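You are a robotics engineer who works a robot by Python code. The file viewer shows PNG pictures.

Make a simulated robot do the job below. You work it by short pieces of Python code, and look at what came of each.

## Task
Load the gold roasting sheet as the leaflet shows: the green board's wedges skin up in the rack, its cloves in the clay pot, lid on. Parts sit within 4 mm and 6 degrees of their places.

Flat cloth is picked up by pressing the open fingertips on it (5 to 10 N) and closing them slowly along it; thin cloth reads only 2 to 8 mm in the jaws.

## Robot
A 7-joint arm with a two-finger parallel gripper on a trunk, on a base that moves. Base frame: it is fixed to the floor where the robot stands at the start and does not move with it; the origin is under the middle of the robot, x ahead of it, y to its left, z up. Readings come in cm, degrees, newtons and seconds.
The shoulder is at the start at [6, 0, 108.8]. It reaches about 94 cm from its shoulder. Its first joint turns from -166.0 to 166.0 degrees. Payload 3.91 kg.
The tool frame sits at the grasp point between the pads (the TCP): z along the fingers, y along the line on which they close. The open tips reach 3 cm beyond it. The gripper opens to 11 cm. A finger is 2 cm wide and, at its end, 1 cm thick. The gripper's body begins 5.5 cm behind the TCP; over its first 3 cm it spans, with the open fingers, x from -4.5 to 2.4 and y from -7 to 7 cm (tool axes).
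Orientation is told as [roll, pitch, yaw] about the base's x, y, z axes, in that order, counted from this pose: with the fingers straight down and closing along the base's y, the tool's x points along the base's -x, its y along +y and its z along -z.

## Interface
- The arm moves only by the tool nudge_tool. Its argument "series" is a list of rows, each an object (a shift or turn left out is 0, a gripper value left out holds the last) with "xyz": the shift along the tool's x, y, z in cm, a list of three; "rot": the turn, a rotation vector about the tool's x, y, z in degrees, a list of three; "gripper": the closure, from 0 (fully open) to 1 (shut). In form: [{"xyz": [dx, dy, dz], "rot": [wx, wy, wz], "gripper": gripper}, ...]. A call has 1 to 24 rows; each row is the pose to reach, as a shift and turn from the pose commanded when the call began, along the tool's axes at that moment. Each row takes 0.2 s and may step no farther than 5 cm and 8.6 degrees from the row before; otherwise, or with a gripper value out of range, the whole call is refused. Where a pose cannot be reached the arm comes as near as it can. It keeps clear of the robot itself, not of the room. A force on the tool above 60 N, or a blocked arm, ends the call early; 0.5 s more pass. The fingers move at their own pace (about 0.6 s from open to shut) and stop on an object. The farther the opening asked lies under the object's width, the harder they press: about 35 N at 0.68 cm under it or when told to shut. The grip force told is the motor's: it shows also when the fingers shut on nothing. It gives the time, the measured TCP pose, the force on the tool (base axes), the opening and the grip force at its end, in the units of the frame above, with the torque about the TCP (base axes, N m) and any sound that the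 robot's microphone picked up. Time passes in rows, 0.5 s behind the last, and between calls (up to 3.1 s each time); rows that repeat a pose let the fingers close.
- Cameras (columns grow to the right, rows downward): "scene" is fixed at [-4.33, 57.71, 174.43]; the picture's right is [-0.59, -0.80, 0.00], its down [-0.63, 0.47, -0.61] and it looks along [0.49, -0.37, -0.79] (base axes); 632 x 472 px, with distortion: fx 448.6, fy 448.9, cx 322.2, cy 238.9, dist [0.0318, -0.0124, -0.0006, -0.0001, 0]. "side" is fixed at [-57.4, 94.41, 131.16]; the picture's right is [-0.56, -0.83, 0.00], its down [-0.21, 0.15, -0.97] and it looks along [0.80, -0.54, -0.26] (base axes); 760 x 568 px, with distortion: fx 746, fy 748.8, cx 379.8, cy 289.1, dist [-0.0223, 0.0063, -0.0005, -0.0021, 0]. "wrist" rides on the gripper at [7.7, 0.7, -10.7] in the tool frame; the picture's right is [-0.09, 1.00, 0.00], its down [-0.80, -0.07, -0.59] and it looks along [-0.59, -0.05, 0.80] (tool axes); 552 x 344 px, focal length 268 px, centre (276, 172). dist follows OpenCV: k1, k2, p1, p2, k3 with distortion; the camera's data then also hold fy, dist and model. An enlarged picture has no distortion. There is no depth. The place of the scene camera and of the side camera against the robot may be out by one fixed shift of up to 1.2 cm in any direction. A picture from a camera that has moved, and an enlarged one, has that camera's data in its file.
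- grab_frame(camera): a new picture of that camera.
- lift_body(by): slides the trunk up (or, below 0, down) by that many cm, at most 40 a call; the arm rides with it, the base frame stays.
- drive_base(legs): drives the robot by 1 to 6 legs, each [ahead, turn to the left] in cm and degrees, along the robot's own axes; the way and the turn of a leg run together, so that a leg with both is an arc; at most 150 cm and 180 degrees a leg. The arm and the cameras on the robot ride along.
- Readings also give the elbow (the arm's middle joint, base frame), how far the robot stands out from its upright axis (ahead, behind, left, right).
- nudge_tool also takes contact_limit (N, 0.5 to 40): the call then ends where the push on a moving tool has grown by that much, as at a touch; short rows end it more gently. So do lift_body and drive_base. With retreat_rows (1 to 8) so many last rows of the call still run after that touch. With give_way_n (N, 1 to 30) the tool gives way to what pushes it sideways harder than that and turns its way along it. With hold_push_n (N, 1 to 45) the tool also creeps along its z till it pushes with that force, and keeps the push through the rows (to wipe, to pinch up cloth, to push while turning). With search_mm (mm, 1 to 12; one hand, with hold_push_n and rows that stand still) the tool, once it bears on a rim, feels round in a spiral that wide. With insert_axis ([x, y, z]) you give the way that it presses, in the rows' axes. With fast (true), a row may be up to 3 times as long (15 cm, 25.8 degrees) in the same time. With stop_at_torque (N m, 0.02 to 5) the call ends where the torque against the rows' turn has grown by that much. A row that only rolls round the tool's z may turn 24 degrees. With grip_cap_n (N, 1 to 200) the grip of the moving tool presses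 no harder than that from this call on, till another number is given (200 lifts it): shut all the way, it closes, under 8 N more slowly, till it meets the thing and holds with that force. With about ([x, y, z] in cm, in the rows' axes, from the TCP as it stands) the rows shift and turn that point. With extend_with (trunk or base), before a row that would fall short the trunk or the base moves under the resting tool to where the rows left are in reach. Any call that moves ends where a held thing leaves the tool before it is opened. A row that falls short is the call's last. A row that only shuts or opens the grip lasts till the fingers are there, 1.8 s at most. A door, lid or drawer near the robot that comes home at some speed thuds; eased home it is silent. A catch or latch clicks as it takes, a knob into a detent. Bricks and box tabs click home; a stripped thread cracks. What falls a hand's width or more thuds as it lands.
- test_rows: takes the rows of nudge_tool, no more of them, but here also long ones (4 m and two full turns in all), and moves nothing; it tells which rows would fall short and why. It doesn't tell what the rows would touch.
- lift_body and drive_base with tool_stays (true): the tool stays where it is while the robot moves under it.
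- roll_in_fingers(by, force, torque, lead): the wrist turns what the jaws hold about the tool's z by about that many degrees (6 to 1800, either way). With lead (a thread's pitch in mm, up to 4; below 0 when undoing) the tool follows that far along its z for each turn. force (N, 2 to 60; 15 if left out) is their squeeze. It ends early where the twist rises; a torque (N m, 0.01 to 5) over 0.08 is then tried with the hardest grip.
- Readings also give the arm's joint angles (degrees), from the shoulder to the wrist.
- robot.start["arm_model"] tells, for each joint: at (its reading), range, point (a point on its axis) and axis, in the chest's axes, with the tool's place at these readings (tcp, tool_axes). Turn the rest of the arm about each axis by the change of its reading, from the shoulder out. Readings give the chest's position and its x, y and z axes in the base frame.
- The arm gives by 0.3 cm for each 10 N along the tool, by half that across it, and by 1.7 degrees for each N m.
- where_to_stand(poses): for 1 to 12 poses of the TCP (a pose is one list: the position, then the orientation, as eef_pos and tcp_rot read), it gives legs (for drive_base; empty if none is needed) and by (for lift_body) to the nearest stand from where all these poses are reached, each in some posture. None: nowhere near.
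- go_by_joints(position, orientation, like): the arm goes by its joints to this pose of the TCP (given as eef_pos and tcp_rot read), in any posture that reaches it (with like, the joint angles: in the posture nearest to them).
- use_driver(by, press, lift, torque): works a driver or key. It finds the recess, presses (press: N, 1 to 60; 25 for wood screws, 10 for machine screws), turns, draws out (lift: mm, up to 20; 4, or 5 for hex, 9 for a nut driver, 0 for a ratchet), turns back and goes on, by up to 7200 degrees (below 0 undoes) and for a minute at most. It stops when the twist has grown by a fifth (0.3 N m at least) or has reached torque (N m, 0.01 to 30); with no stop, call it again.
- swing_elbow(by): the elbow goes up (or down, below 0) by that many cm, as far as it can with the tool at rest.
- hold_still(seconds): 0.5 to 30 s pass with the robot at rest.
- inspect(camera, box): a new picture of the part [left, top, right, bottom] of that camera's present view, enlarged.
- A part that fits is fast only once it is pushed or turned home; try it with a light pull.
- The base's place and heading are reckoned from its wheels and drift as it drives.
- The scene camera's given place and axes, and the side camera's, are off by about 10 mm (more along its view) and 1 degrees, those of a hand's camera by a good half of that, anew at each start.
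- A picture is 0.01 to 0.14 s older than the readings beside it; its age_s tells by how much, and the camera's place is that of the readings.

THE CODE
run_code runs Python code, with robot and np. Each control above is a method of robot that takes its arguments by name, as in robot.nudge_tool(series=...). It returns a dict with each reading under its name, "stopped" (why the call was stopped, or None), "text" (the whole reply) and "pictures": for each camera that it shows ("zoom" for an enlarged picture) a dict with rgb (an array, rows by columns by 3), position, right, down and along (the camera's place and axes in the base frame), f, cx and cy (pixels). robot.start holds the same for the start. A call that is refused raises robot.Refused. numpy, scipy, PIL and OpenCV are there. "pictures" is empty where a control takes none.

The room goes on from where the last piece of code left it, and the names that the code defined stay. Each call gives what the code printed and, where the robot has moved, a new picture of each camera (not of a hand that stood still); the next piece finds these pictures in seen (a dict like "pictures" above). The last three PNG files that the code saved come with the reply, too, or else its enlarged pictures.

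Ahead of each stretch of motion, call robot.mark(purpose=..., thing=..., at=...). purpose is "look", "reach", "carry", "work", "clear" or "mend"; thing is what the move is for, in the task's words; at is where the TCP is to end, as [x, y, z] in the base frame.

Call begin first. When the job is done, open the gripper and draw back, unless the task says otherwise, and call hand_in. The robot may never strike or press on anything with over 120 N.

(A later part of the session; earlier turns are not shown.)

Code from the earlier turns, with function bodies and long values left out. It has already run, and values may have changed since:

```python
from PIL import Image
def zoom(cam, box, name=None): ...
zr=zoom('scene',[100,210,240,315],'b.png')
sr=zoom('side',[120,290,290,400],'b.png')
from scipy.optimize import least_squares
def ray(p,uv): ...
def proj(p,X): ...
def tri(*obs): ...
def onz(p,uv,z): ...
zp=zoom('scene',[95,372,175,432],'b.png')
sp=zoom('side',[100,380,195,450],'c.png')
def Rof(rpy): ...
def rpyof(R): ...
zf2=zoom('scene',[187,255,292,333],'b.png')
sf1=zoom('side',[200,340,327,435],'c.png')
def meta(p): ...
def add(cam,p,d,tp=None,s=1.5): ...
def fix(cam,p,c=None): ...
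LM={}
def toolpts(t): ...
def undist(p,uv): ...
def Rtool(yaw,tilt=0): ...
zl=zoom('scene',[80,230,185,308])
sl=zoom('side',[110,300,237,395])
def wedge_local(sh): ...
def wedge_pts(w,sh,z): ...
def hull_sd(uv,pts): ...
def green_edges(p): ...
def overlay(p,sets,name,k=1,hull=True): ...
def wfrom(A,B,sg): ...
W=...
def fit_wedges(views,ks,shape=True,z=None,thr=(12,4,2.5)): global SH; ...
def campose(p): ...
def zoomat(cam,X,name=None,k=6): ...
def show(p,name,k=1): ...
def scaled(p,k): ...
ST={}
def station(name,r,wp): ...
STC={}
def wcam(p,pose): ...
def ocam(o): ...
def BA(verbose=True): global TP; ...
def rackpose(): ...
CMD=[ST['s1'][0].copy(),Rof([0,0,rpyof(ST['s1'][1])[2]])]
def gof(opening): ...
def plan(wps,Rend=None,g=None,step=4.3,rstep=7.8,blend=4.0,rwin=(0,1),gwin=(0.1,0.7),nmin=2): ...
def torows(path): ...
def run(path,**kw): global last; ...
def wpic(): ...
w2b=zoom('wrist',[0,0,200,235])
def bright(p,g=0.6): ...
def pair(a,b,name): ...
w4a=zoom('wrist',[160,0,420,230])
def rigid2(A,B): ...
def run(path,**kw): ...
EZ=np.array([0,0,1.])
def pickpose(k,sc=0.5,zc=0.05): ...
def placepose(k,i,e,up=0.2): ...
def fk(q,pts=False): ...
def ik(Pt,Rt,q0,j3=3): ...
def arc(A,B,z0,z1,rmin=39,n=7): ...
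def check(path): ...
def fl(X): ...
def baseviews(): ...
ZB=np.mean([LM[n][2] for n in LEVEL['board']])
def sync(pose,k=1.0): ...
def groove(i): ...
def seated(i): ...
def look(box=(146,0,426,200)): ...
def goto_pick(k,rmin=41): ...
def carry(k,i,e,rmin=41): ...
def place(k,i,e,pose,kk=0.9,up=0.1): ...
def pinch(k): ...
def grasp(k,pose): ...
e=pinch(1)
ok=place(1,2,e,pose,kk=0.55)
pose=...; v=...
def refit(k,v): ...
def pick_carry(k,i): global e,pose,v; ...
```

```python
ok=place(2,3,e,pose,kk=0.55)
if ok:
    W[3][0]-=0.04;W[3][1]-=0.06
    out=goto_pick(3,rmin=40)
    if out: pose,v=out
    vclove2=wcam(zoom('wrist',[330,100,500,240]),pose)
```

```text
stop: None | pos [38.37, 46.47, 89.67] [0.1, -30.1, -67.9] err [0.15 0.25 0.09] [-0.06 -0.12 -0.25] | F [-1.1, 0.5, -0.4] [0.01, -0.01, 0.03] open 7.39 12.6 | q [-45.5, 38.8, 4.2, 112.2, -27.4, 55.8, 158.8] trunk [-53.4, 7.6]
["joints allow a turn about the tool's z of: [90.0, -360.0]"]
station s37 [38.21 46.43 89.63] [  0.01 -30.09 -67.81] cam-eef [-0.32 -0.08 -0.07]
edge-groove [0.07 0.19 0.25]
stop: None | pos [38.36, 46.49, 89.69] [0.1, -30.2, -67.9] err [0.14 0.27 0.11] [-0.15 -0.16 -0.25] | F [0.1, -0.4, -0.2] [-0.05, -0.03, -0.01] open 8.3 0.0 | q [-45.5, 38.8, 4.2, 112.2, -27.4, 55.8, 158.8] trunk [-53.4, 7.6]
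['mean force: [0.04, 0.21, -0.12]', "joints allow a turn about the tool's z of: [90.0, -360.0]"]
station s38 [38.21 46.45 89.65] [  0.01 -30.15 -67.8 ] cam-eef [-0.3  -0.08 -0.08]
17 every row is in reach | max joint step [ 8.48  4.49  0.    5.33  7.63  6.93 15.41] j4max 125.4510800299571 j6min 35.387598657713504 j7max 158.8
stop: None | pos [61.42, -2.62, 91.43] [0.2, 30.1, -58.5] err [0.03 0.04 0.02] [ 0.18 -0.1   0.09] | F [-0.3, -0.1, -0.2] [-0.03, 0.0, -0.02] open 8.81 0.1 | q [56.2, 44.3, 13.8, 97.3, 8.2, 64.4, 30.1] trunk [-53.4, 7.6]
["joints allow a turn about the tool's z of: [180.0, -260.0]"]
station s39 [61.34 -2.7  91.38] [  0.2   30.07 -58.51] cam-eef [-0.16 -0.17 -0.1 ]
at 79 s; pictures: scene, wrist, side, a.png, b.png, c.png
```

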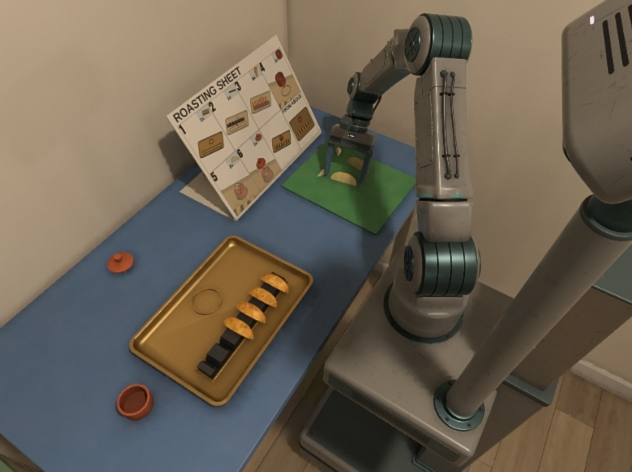

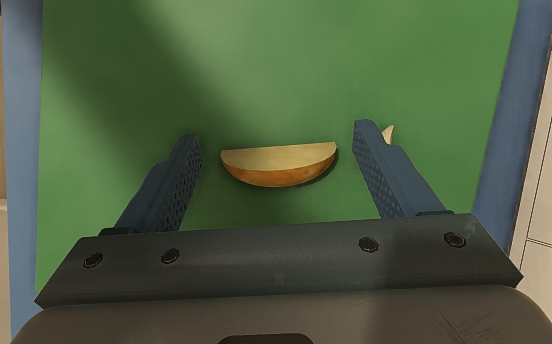

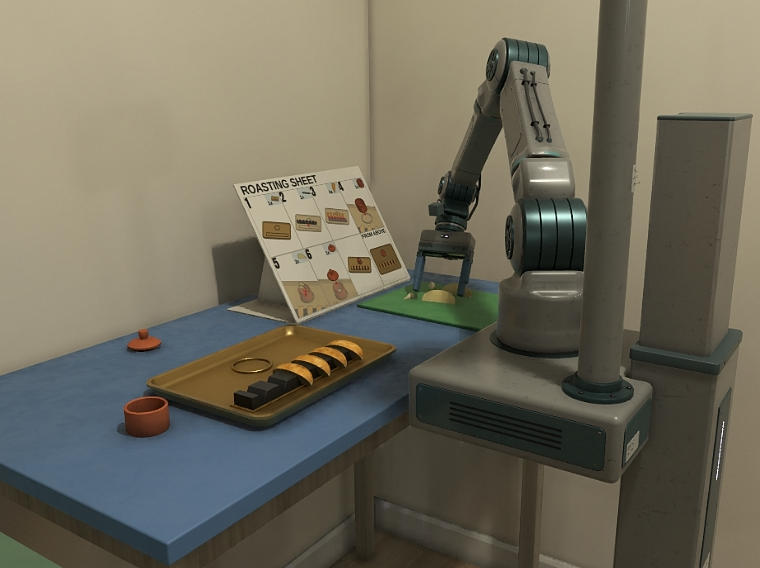

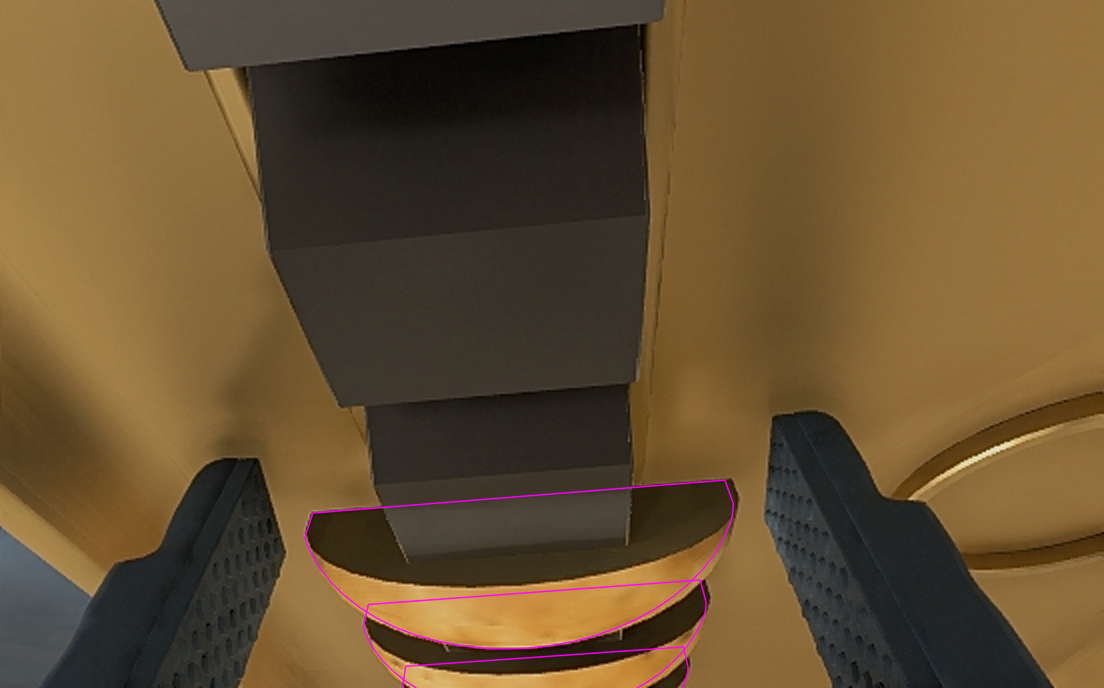

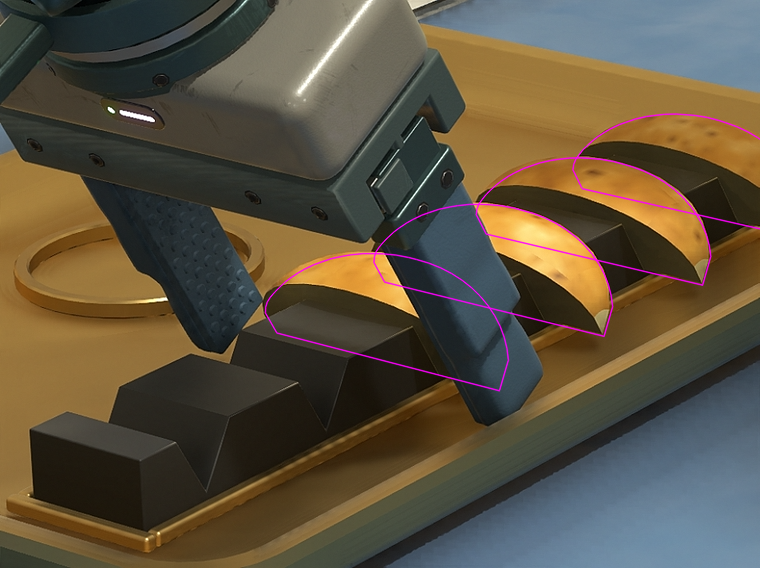

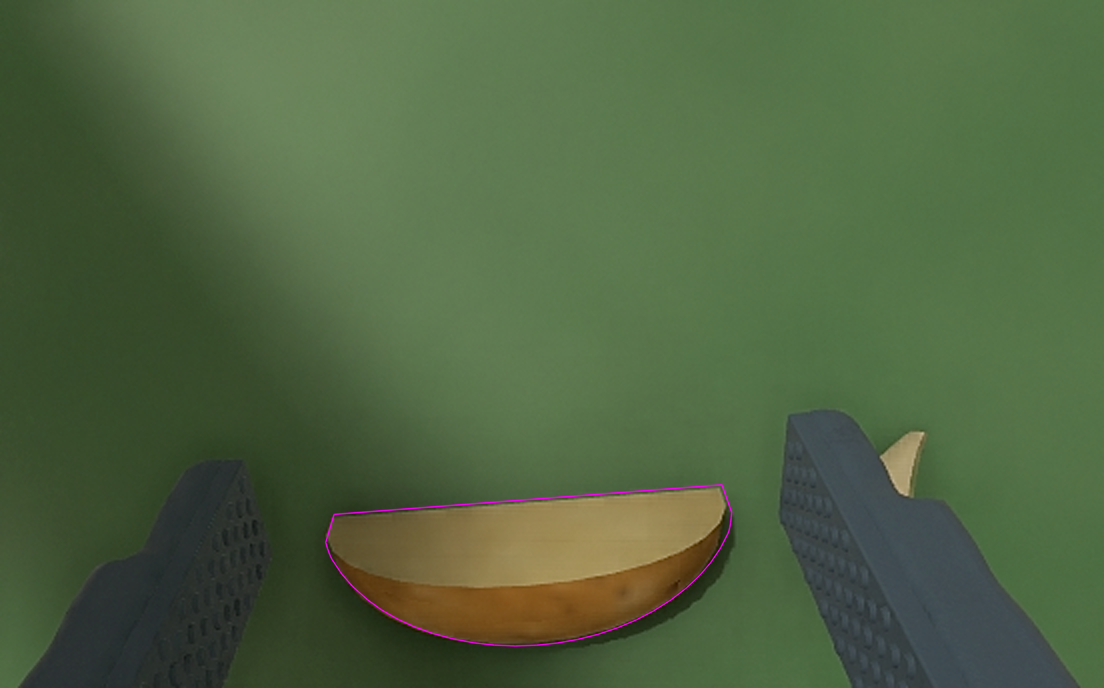

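```python
pick_carry(3,4)
```

```text
rms 0.7024990306545326 281
refit [-0.02 -0.05 -0.07  0.  ]
stop: stopped in row 7: the force on the tool changed by as much as was asked; the commanded pose now lies on the row's line, as far along as the tool got | pos [61.54, -2.74, 89.83] [0.1, 30.1, -58.7] err [ 0.17 -0.03  0.32] [ 0.13 -0.02  0.01] | F [0.0, 0.6, 0.3] [-0.02, 0.03, 0.02] open 8.38 0.1 | q [56.0, 46.0, 13.4, 97.1, 8.1, 62.9, 29.7] trunk [-53.4, 7.6]
["joints allow a turn about the tool's z of: [180.0, -260.0]", "stopped in row 7: the force on the tool changed by as much as was asked; the commanded pose now lies on the row's line, as far along as the tool got"]
station s40 [61.45 -2.71 89.84] [  0.14  30.08 -58.59] cam-eef [-0.17  0.07  0.03]
stop: None | pos [61.59, -2.7, 89.83] [0.1, 30.1, -58.7] err [0.22 0.01 0.02] [ 0.13 -0.02  0.01] | F [0.1, -0.4, -0.5] [-0.01, 0.1, -0.01] open 7.41 12.4 | q [55.9, 46.0, 13.4, 97.0, 8.1, 63.0, 29.8] trunk [-53.4, 7.6]
['mean force: [0.01, -0.21, 0.31]', "joints allow a turn about the tool's z of: [180.0, -260.0]"]
station s41 [61.46 -2.7  89.82] [  0.1   30.04 -58.64] cam-eef [-0.26 -0.01 -0.03]
edge in tool [-0.43 -0.08  3.23]
21 every row is in reach | max joint step [ 7.35  3.32  0.    4.99  6.69  6.23 13.41] j4max 124.69384704312795 j6min 35.46550005929545 j7max 162.9178061511541
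stop: None | pos [36.81, 50.06, 91.48] [-0.1, -29.9, -67.5] err [ 0.21 -0.09  0.21] [0.06 0.12 0.05] | F [-0.8, 0.4, -0.6] [-0.01, 0.0, -0.01] open 7.39 13.5 | q [-49.4, 39.5, 3.3, 106.0, -23.6, 61.0, 157.2] trunk [-53.4, 7.6]
["joints allow a turn about the tool's z of: [90.0, -360.0]"]
station s42 [36.71 50.04 91.43] [ -0.02 -29.99 -67.52] cam-eef [-0.21 -0.03 -0.09]
edge-groove [ 0.06 -0.14  2.03] pred ends [[277.07 292.07]
 [503.43 350.74]]
at 86 s; pictures: scene, wrist, side, a.png, c.png, b.png
```

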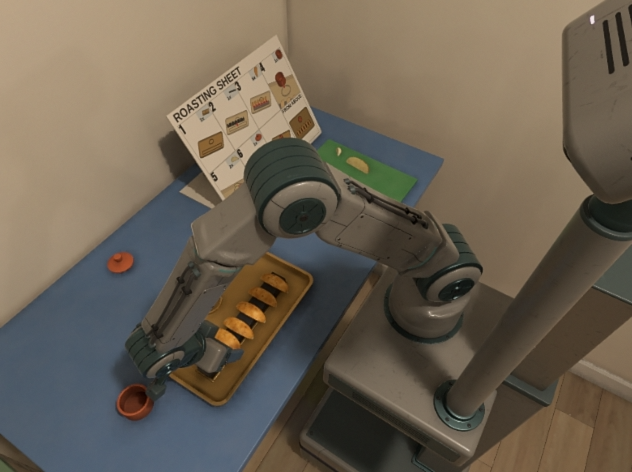

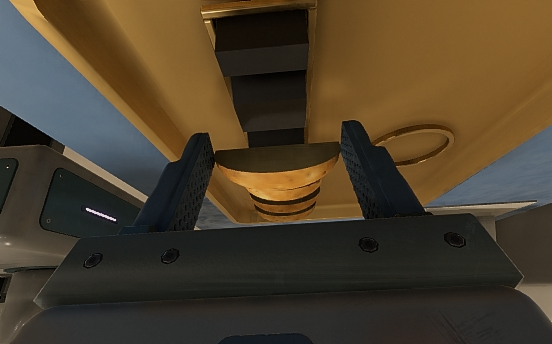

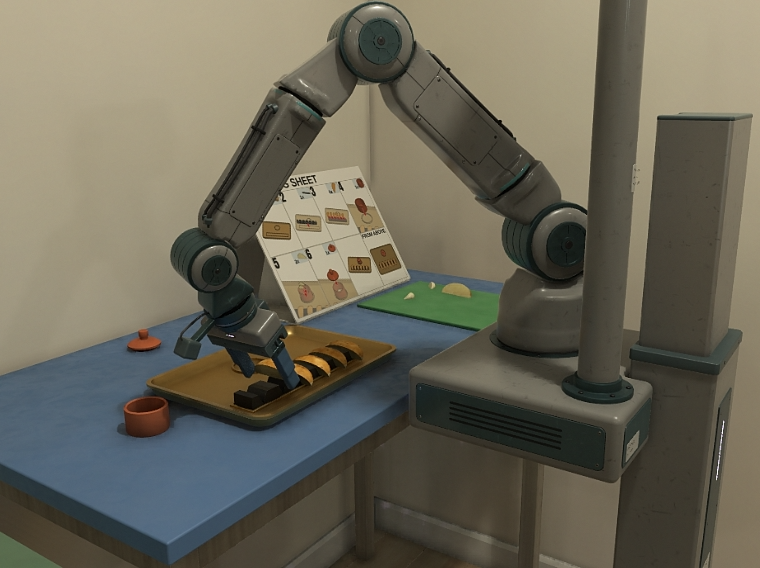

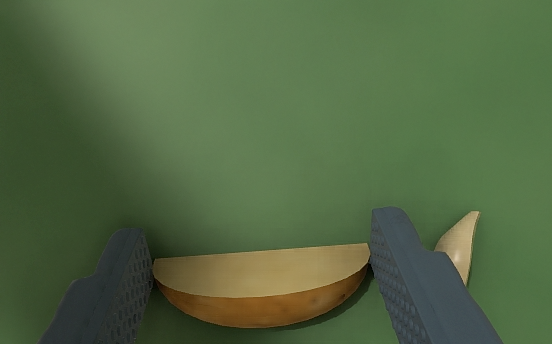

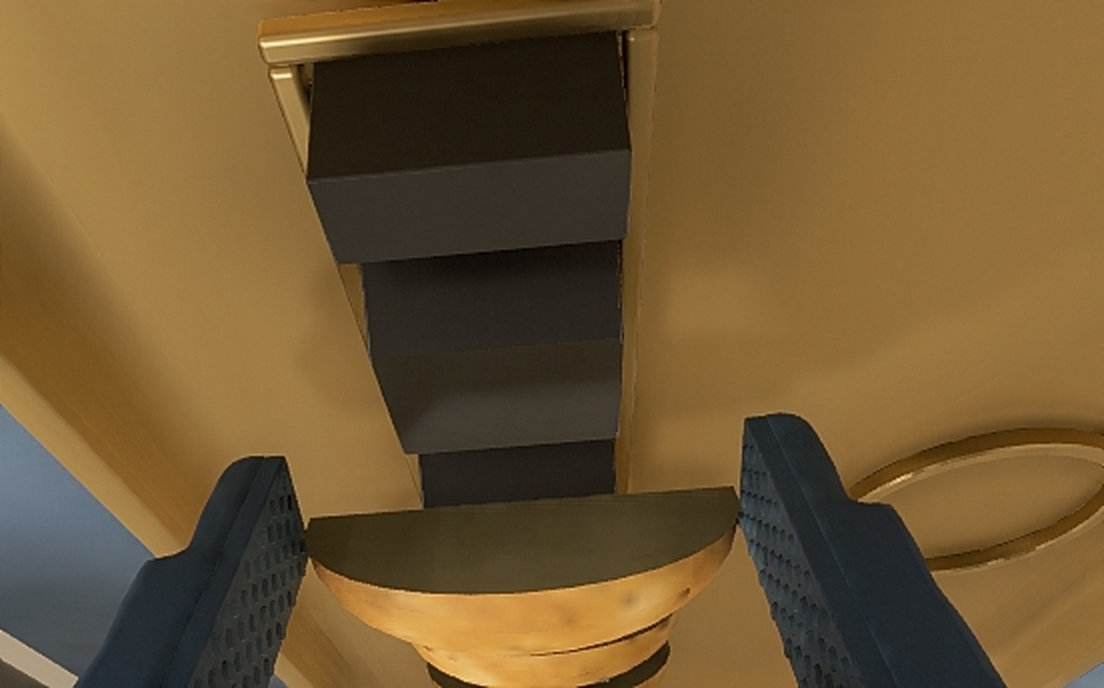

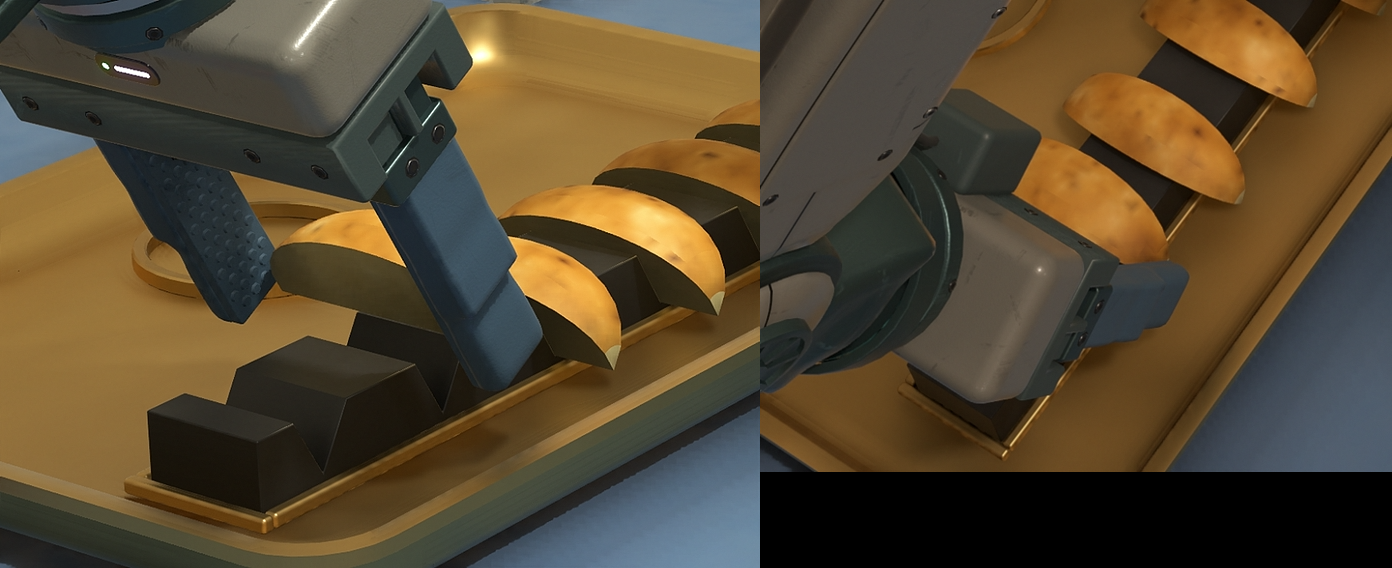

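```python
ok=place(3,4,e,pose,kk=0.55)
if ok:
    W[4][0]-=0.06;W[4][1]-=0.1
    out=goto_pick(4,rmin=40)
    if out: pose,v=out
```

```text
stop: None | pos [36.58, 50.34, 89.69] [-0.1, -29.9, -67.5] err [-0.02  0.19  0.11] [0.06 0.12 0.05] | F [-1.9, 1.5, 2.2] [-0.02, 0.01, -0.02] open 7.39 13.0 | q [-48.8, 41.8, 4.3, 105.7, -24.8, 59.5, 158.9] trunk [-53.4, 7.6]
["joints allow a turn about the tool's z of: [90.0, -360.0]"]
station s43 [36.55 50.31 89.65] [ -0.08 -30.03 -67.43] cam-eef [-0.06 -0.06 -0.08]
edge-groove [0.02 0.16 0.25]
stop: None | pos [36.71, 50.07, 89.58] [-0.1, -29.9, -67.5] err [ 0.11 -0.08  0.  ] [0.06 0.12 0.05] | F [0.2, -0.7, 0.0] [-0.03, 0.0, 0.04] open 8.32 0.0 | q [-48.8, 41.8, 4.3, 105.9, -24.9, 59.3, 158.9] trunk [-53.4, 7.6]
['mean force: [-0.73, 0.85, 0.87]', "joints allow a turn about the tool's z of: [90.0, -360.0]"]
station s44 [36.64 50.08 89.54] [ -0.06 -29.96 -67.52] cam-eef [-0.14  0.02 -0.08]
20 every row is in reach | max joint step [ 8.1   4.38  0.    6.26  7.55  6.7  13.81] j4max 126.91210272693063 j6min 32.55864489236861 j7max 158.9
stop: None | pos [63.25, -9.25, 91.38] [0.3, 29.8, -76.5] err [-0.07  0.17 -0.03] [-0.13 -0.3  -0.07] | F [-0.5, 0.1, 0.2] [0.01, 0.02, 0.0] open 8.81 0.0 | q [60.4, 46.8, 9.4, 90.9, 15.2, 65.3, 35.7] trunk [-53.4, 7.6]
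["joints allow a turn about the tool's z of: [160.0, -260.0]"]
station s45 [63.17 -9.28 91.44] [  0.22  29.84 -76.51] cam-eef [-0.16 -0.06  0.11]
at 93 s; pictures: scene, wrist, side, a.png, b.png, c.png
```

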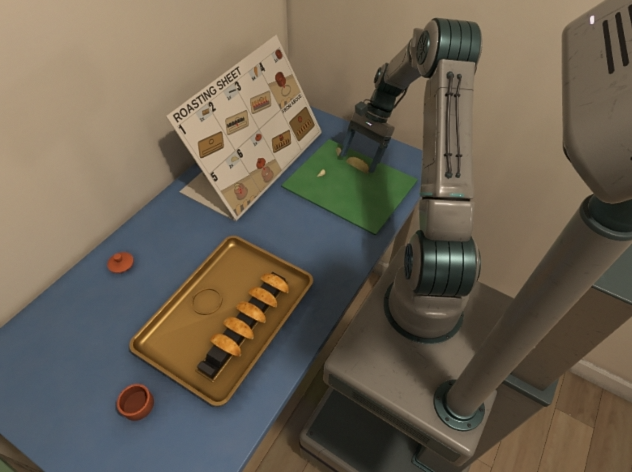

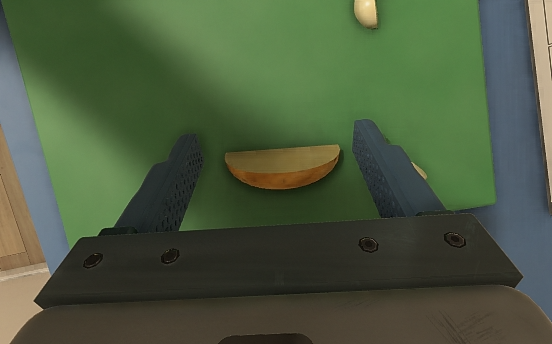

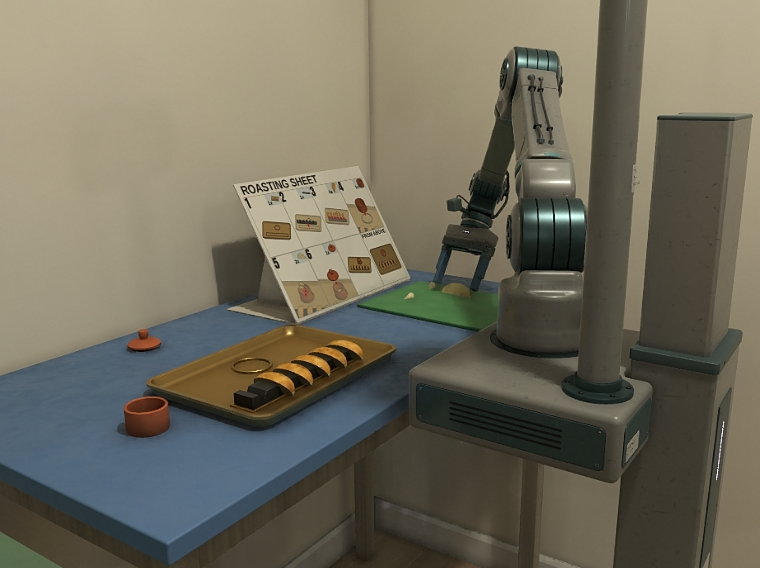

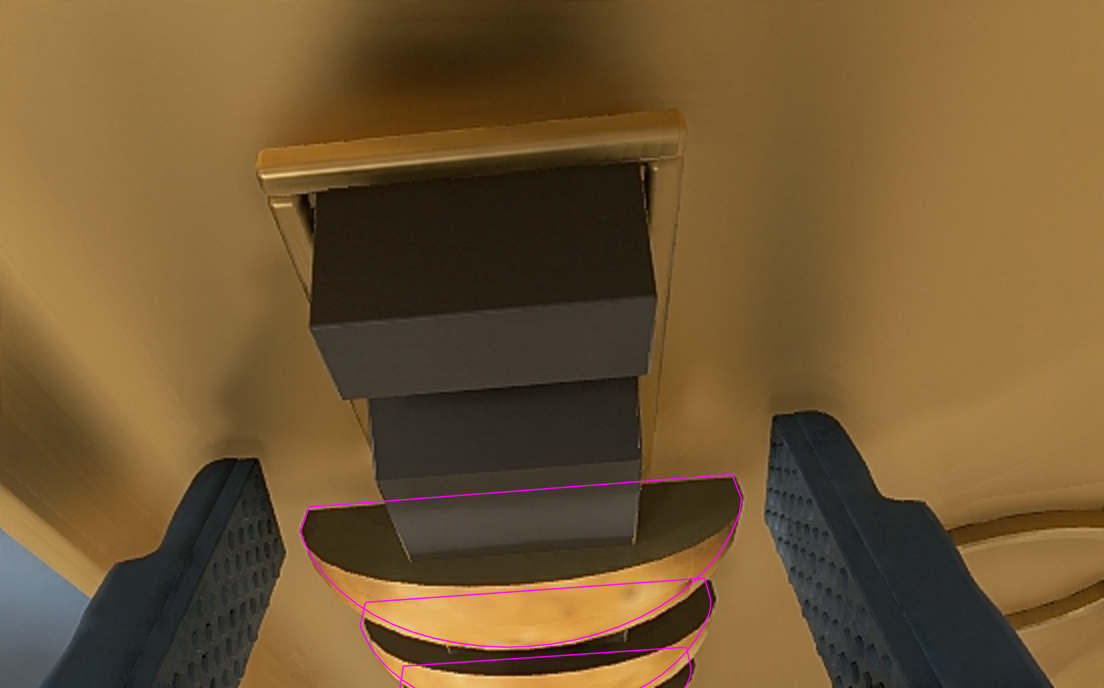

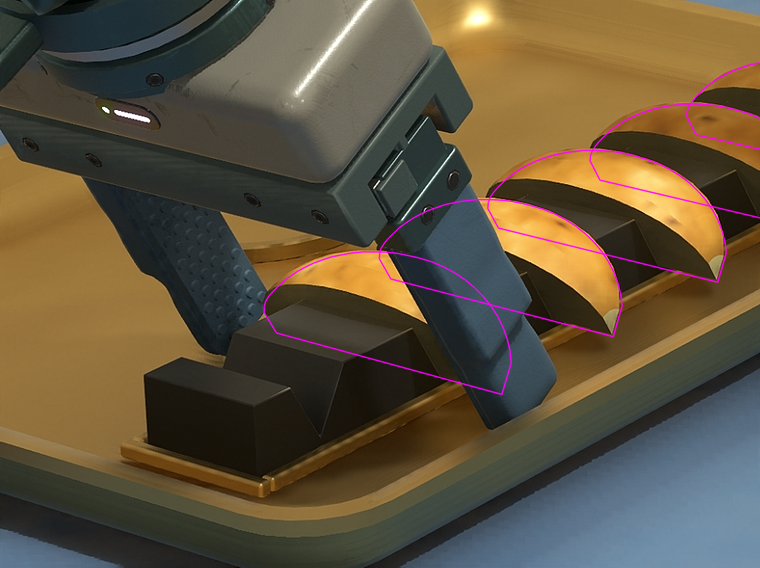

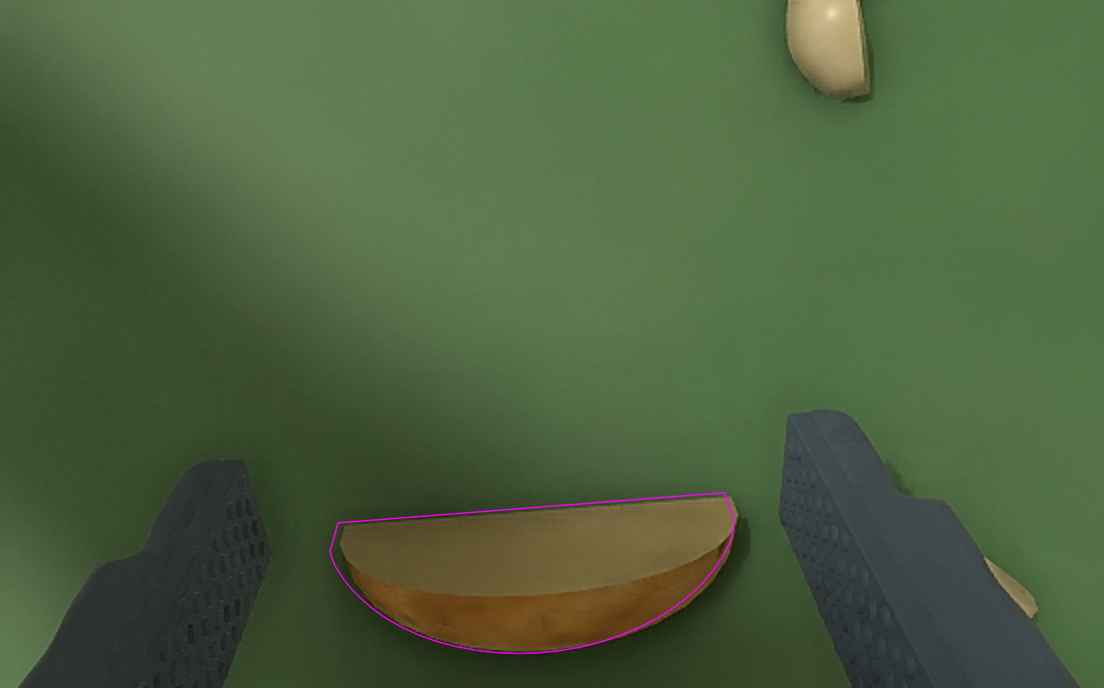

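```python
vclove3=v
zring=zoomat('scene',LM['ring']);sring=zoomat('side',LM['ring'])
pick_carry(4,5)
```

```text
rms 0.6636439812163415 280
refit [ 0.14 -0.02 -0.2   0.  ]
stop: stopped in row 9: the force on the tool changed by as much as was asked; the commanded pose now lies on the row's line, as far along as the tool got | pos [63.51, -9.35, 89.81] [0.3, 29.8, -76.6] err [0.05 0.09 0.3 ] [-0.13 -0.3   0.03] | F [0.0, 0.1, 0.5] [-0.01, 0.04, 0.03] open 8.4 0.1 | q [60.1, 48.8, 9.2, 90.0, 15.2, 64.2, 35.4] trunk [-53.5, 7.5]
["joints allow a turn about the tool's z of: [160.0, -260.0]", "stopped in row 9: the force on the tool changed by as much as was asked; the commanded pose now lies on the row's line, as far along as the tool got"]
station s46 [63.4  -9.29 89.83] [  0.2   29.84 -76.54] cam-eef [-0.22  0.13  0.04]
stop: None | pos [63.51, -9.37, 89.81] [0.2, 29.8, -76.6] err [0.05 0.07 0.01] [-0.15 -0.21  0.08] | F [-0.5, -0.1, -0.6] [0.0, 0.01, 0.01] open 7.42 13.6 | q [60.1, 48.8, 9.2, 90.0, 15.2, 64.3, 35.4] trunk [-53.5, 7.5]
['mean force: [0.0, -0.14, 0.46]', "joints allow a turn about the tool's z of: [160.0, -260.0]"]
station s47 [63.4  -9.31 89.83] [  0.12  29.85 -76.56] cam-eef [-0.22  0.12  0.04]
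edge in tool [-0.58  0.03  3.16]
24 every row is in reach | max joint step [ 7.22  3.69  0.    6.04  6.83  6.21 12.41] j4max 126.07972305999577 j6min 32.20873607861047 j7max 160.99065962174544
stop: None | pos [34.92, 54.42, 91.08] [0.1, -29.9, -67.6] err [ 0.03  0.13 -0.04] [ 0.13 -0.04  0.05] | F [0.7, 0.1, 0.3] [0.01, 0.01, -0.01] open 7.42 13.4 | q [-53.9, 43.5, 1.7, 97.9, -20.4, 64.9, 156.9] trunk [-53.5, 7.5]
["joints allow a turn about the tool's z of: [80.0, -360.0]"]
station s48 [34.86 54.4  91.15] [  0.11 -29.88 -67.54] cam-eef [-0.11 -0.05  0.14]
edge-groove [0.02 0.12 1.88] pred ends [[268.98 299.47]
 [498.67 363.1 ]]
at 101 s; pictures: scene, wrist, side, a.png, c.png, b.png
```

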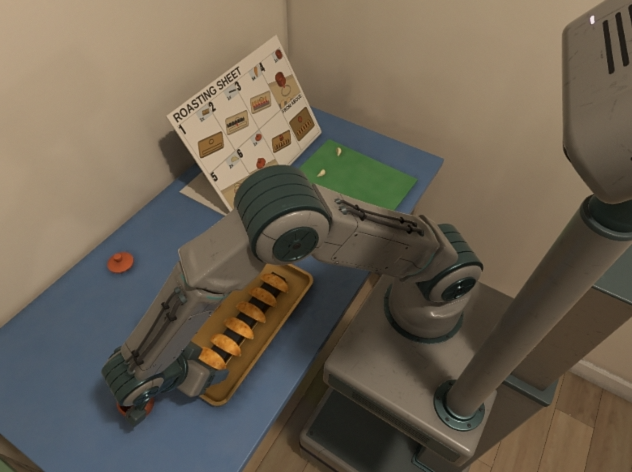

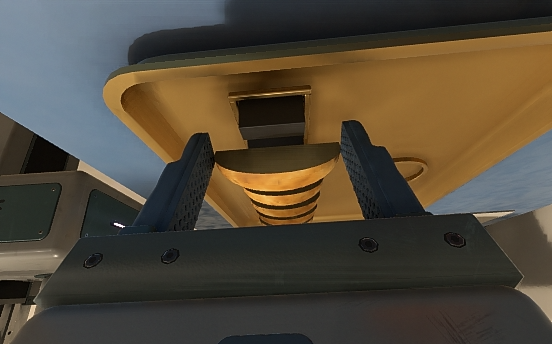

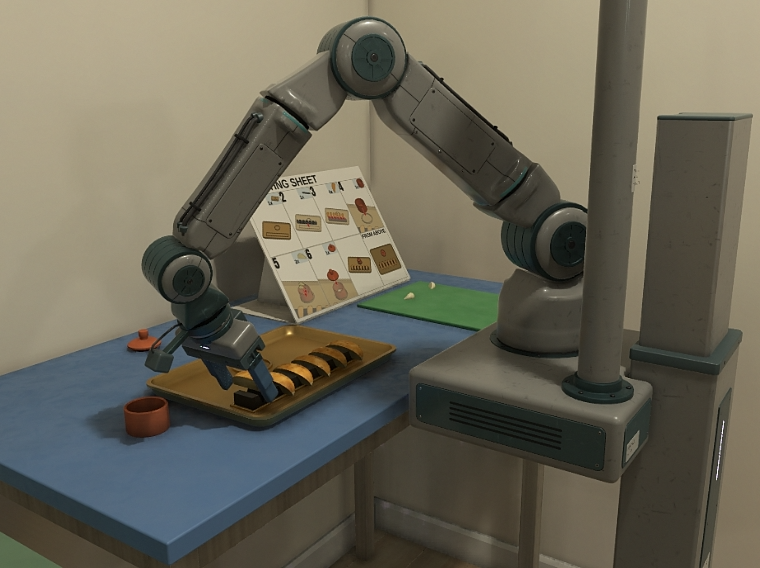

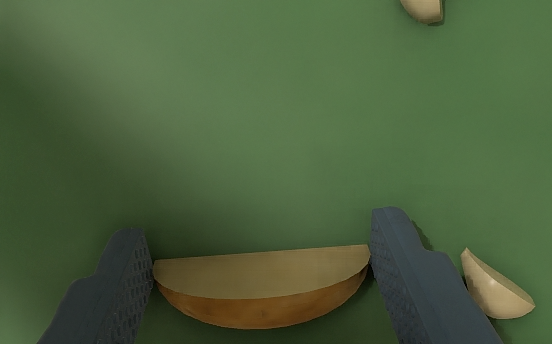

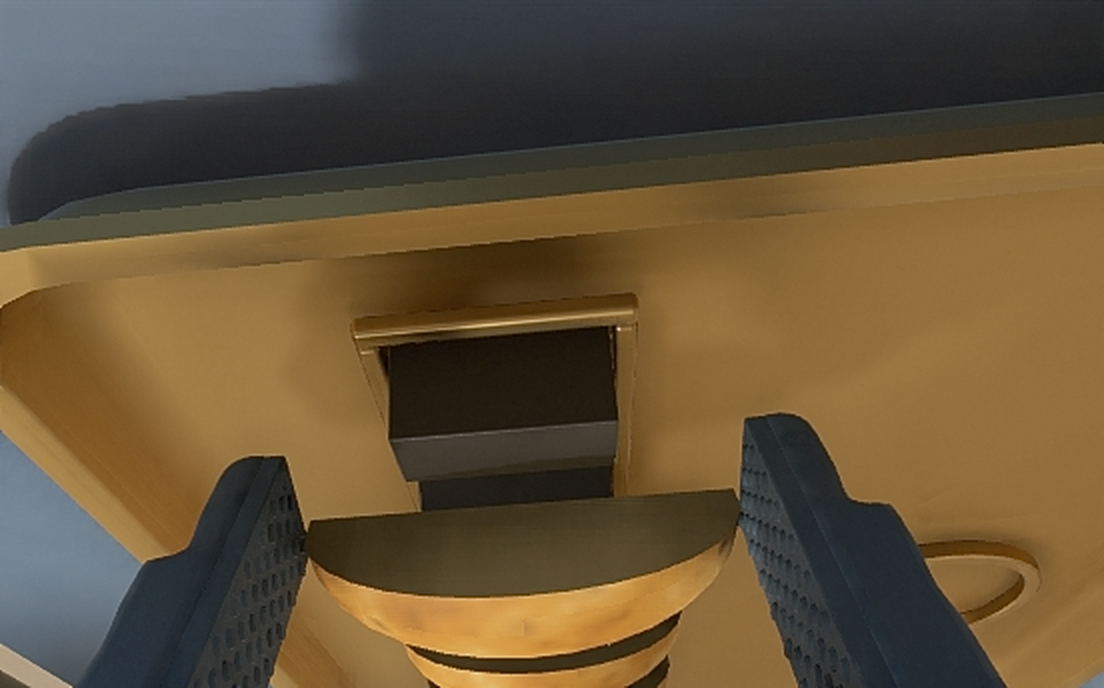

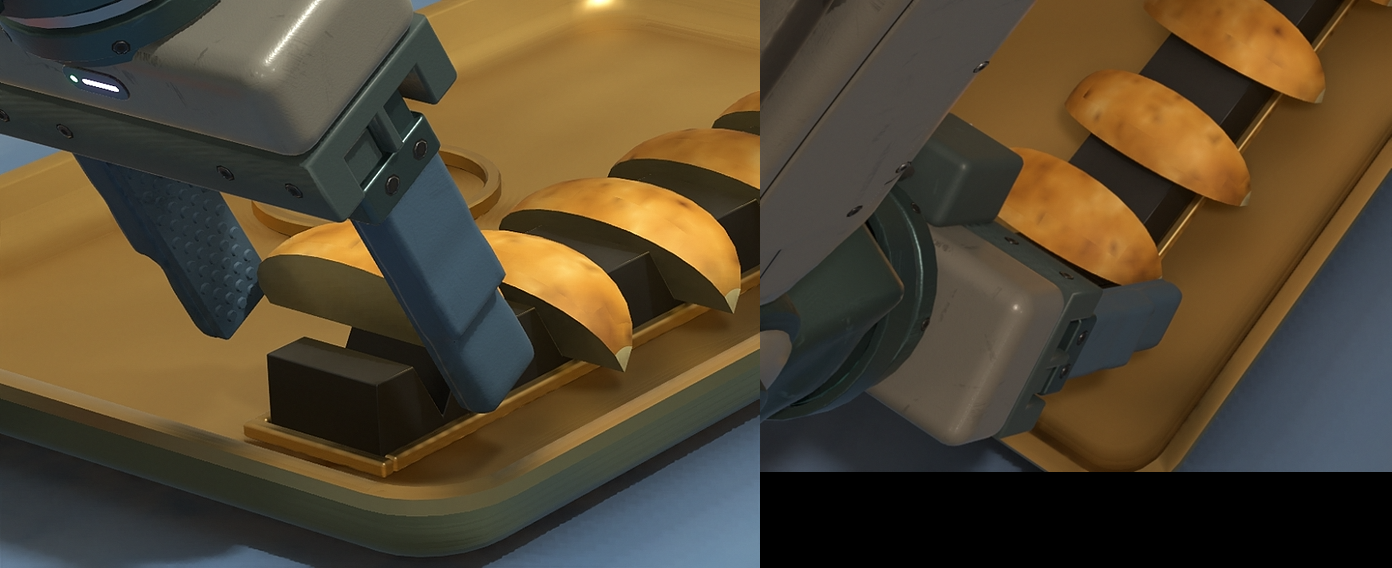

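```python
ok=place(4,5,np.array([-0.5,0,3.25]),pose,kk=0.55)
def circ(c,r,n=72): t=np.linspace(0,2*np.pi,n,endpoint=False);return np.array(c)+r*np.stack([np.cos(t),np.sin(t),0*t],1)
def fitcirc(obs,x0):
    def res(x): return np.concatenate([[ (np.linalg.norm(onz(p,uv,x[2])[:2]-x[:2])-x[3]) for uv in uvs] for p,uvs in obs])
    s=least_squares(res,x0);return s.x,np.sqrt((s.fun**2).mean())
zpf,spf=fix('scene',zp),fix('side',sp)
print('pot outer',fitcirc([(zpf,[(174,245),(330,96),(427,190),(275,341)]),(spf,[(189,231),(415,135),(545,181),(310,277)])],[37.3,67.4,89.5,2.9]))
print('pot inner',fitcirc([(zpf,[(191,241),(328,112),(410,193),(277,324)]),(spf,[(214,226),(410,148),(520,186),(315,264)])],[37.3,67.4,89.5,2.5]))
print('ring inner',fitcirc([(wcam(scaled(w2b,2),STC['s2']),[(111,140),(195,64),(385,238),(310,319)]),(wcam(scaled(w4a,2),ST['s4']),[(56,168),(165,68),(328,228),(225,331)]),(fix('scene',zf2),[(36,288),(128,205),(200,266),(108,347)]),(fix('side',sf1),[(200,156),(422,138)])],[49.6,46.3,86.8,3]))
print('ring outer',fitcirc([(wcam(scaled(w2b,2),STC['s2']),[(95,132),(310,337)]),(wcam(scaled(w4a,2),ST['s4']),[(41,165),(228,351)]),(fix('scene',zf2),[(24,288),(128,195),(212,264)]),(fix('side',sf1),[(186,157),(436,137)])],[49.6,46.3,86.8,3]))
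print('knob top',tri((fix('scene',zr),(80,208)),(fix('side',sr),(103,218))))
Image.fromarray(np.hstack([sl['rgb'],np.pad(zl['rgb'],((0,96),(0,0),(0,0)))])).save('c.png')
```

```text
stop: None | pos [34.89, 54.34, 89.7] [0.0, -29.9, -67.6] err [-0.01  0.08  0.12] [0.09 0.04 0.  ] | F [-0.9, 0.9, 0.0] [0.0, -0.02, -0.08] open 7.42 13.3 | q [-54.0, 45.0, 1.5, 98.0, -20.6, 63.4, 157.3] trunk [-53.5, 7.5]
["joints allow a turn about the tool's z of: [80.0, -360.0]"]
station s49 [34.91 54.3  89.64] [  0.09 -29.97 -67.61] cam-eef [ 0.04 -0.08 -0.11]
edge-groove [0.03 0.03 0.26]
stop: None | pos [34.85, 54.3, 89.67] [-0.4, -30.1, -67.4] err [-0.05  0.04  0.09] [-0.22  0.28 -0.  ] | F [0.1, 0.5, 0.5] [-0.02, 0.01, 0.01] open 8.32 0.0 | q [-53.9, 45.2, 1.6, 97.8, -20.4, 63.8, 157.0] trunk [-53.5, 7.5]
['mean force: [-0.13, 0.85, 0.25]', "joints allow a turn about the tool's z of: [80.0, -360.0]"]
station s50 [34.84 54.34 89.64] [ -0.39 -30.17 -67.35] cam-eef [-0.01  0.08 -0.06]
pot outer (array([37.22, 67.41, 89.41,  2.9 ]), np.float64(0.031014963075282023))
pot inner (array([37.23, 67.41, 89.4 ,  2.47]), np.float64(0.03342676285715488))
ring inner (array([49.59, 46.31, 86.79,  2.99]), np.float64(0.052538397458400186))
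ring outer (array([49.63, 46.27, 86.78,  3.41]), np.float64(0.023436076251531508))
knob top (array([70.54, 57.53, 89.29]), [0.05282039483926196, 0.05282039483925527])
at 103 s; pictures: scene, wrist, side, a.png, b.png, c.png
```

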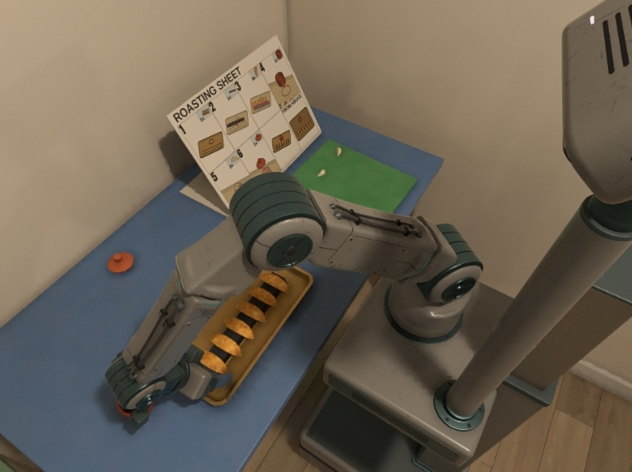

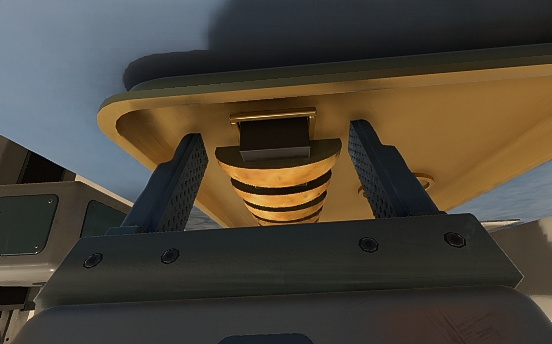

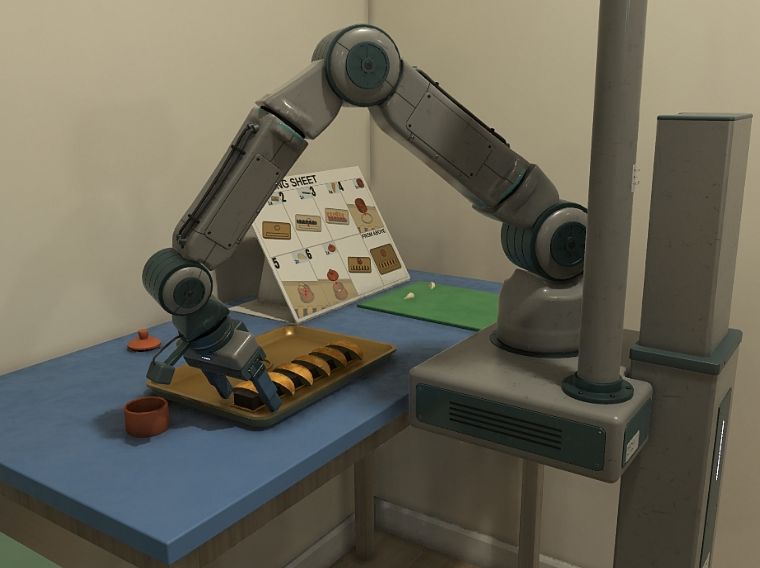

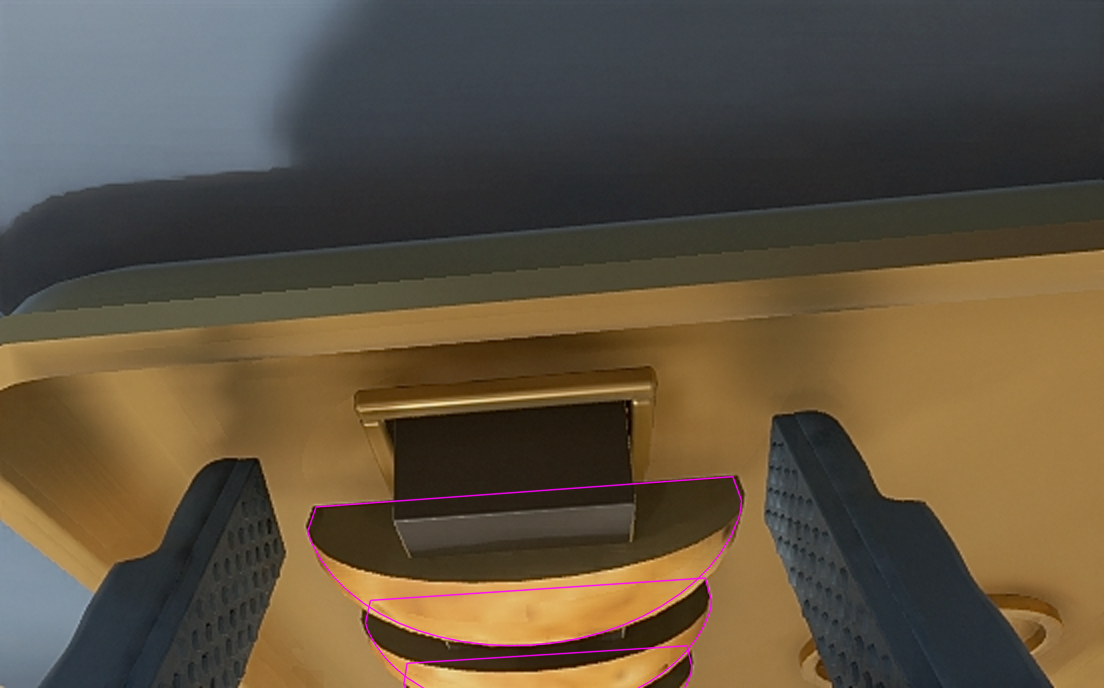

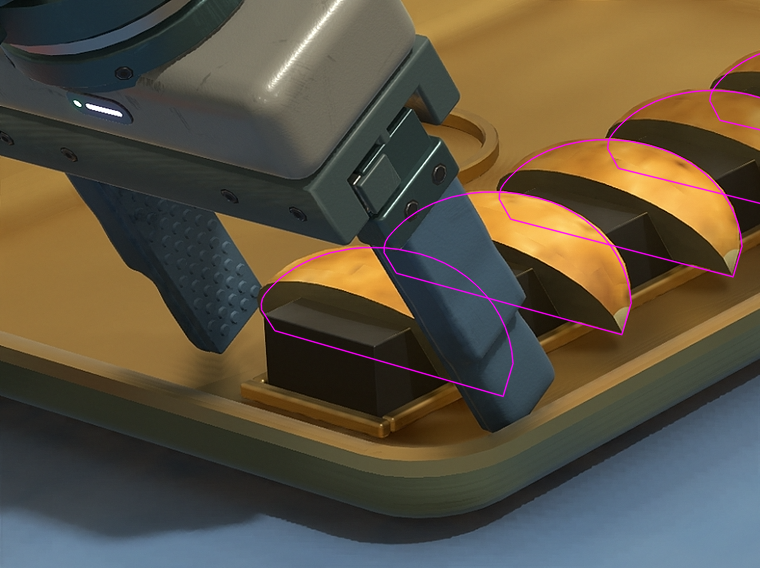

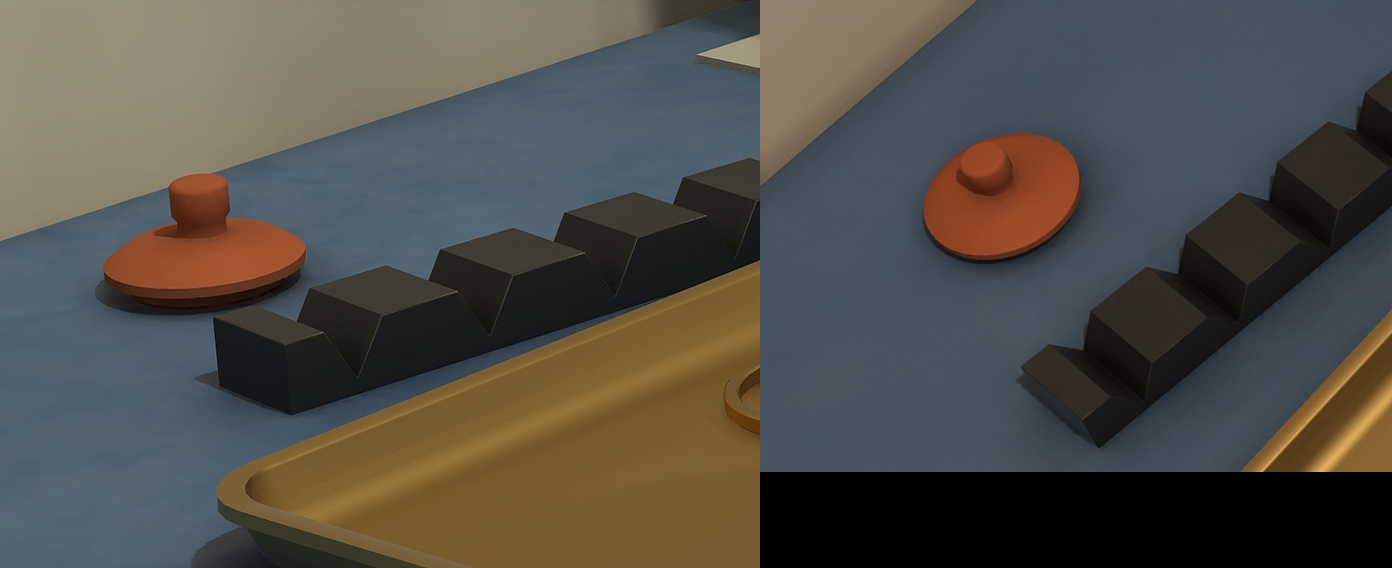

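```python
POT=np.array([37.22,67.41,89.41]);RING=np.array([49.61,46.29,86.79]);Rv=Rtool(-67.6)
robot.mark(purpose='reach',thing='clay pot',at=[37.22,67.41,89.9])
path=plan([[*CMD[0][:2],95.5],[*POT[:2],95.8],[*POT[:2],93.0]],Rv,gof(8.0),rwin=(0.15,0.9),gwin=(0.4,1),blend=2.2,step=3)
if check(path):
    run(path);pose,v=look();overlay(v,[circ(POT,2.9),circ(POT,2.47)],'c.png',2)
```

```text
9 every row is in reach | max joint step [1.01 3.17 0.   3.18 3.93 3.08 3.19] j4max 98.28768388803104 j6min 50.090589948741815 j7max 157.0
stop: None | pos [37.36, 67.44, 93.08] [0.2, 0.1, -67.7] err [0.14 0.03 0.08] [ 0.17 -0.15 -0.1 ] | F [0.0, 0.0, -0.4] [-0.03, 0.01, 0.04] open 8.03 0.1 | q [-43.8, 45.4, 9.7, 84.8, -9.1, 50.4, 145.0] trunk [-53.5, 7.5]
["joints allow a turn about the tool's z of: [70.0, -350.0]"]
station s51 [37.27 67.42 93.04] [  0.14   0.02 -67.67] cam-eef [-0.19 -0.04 -0.08]
at 105 s; pictures: scene, wrist, side, c.png
```

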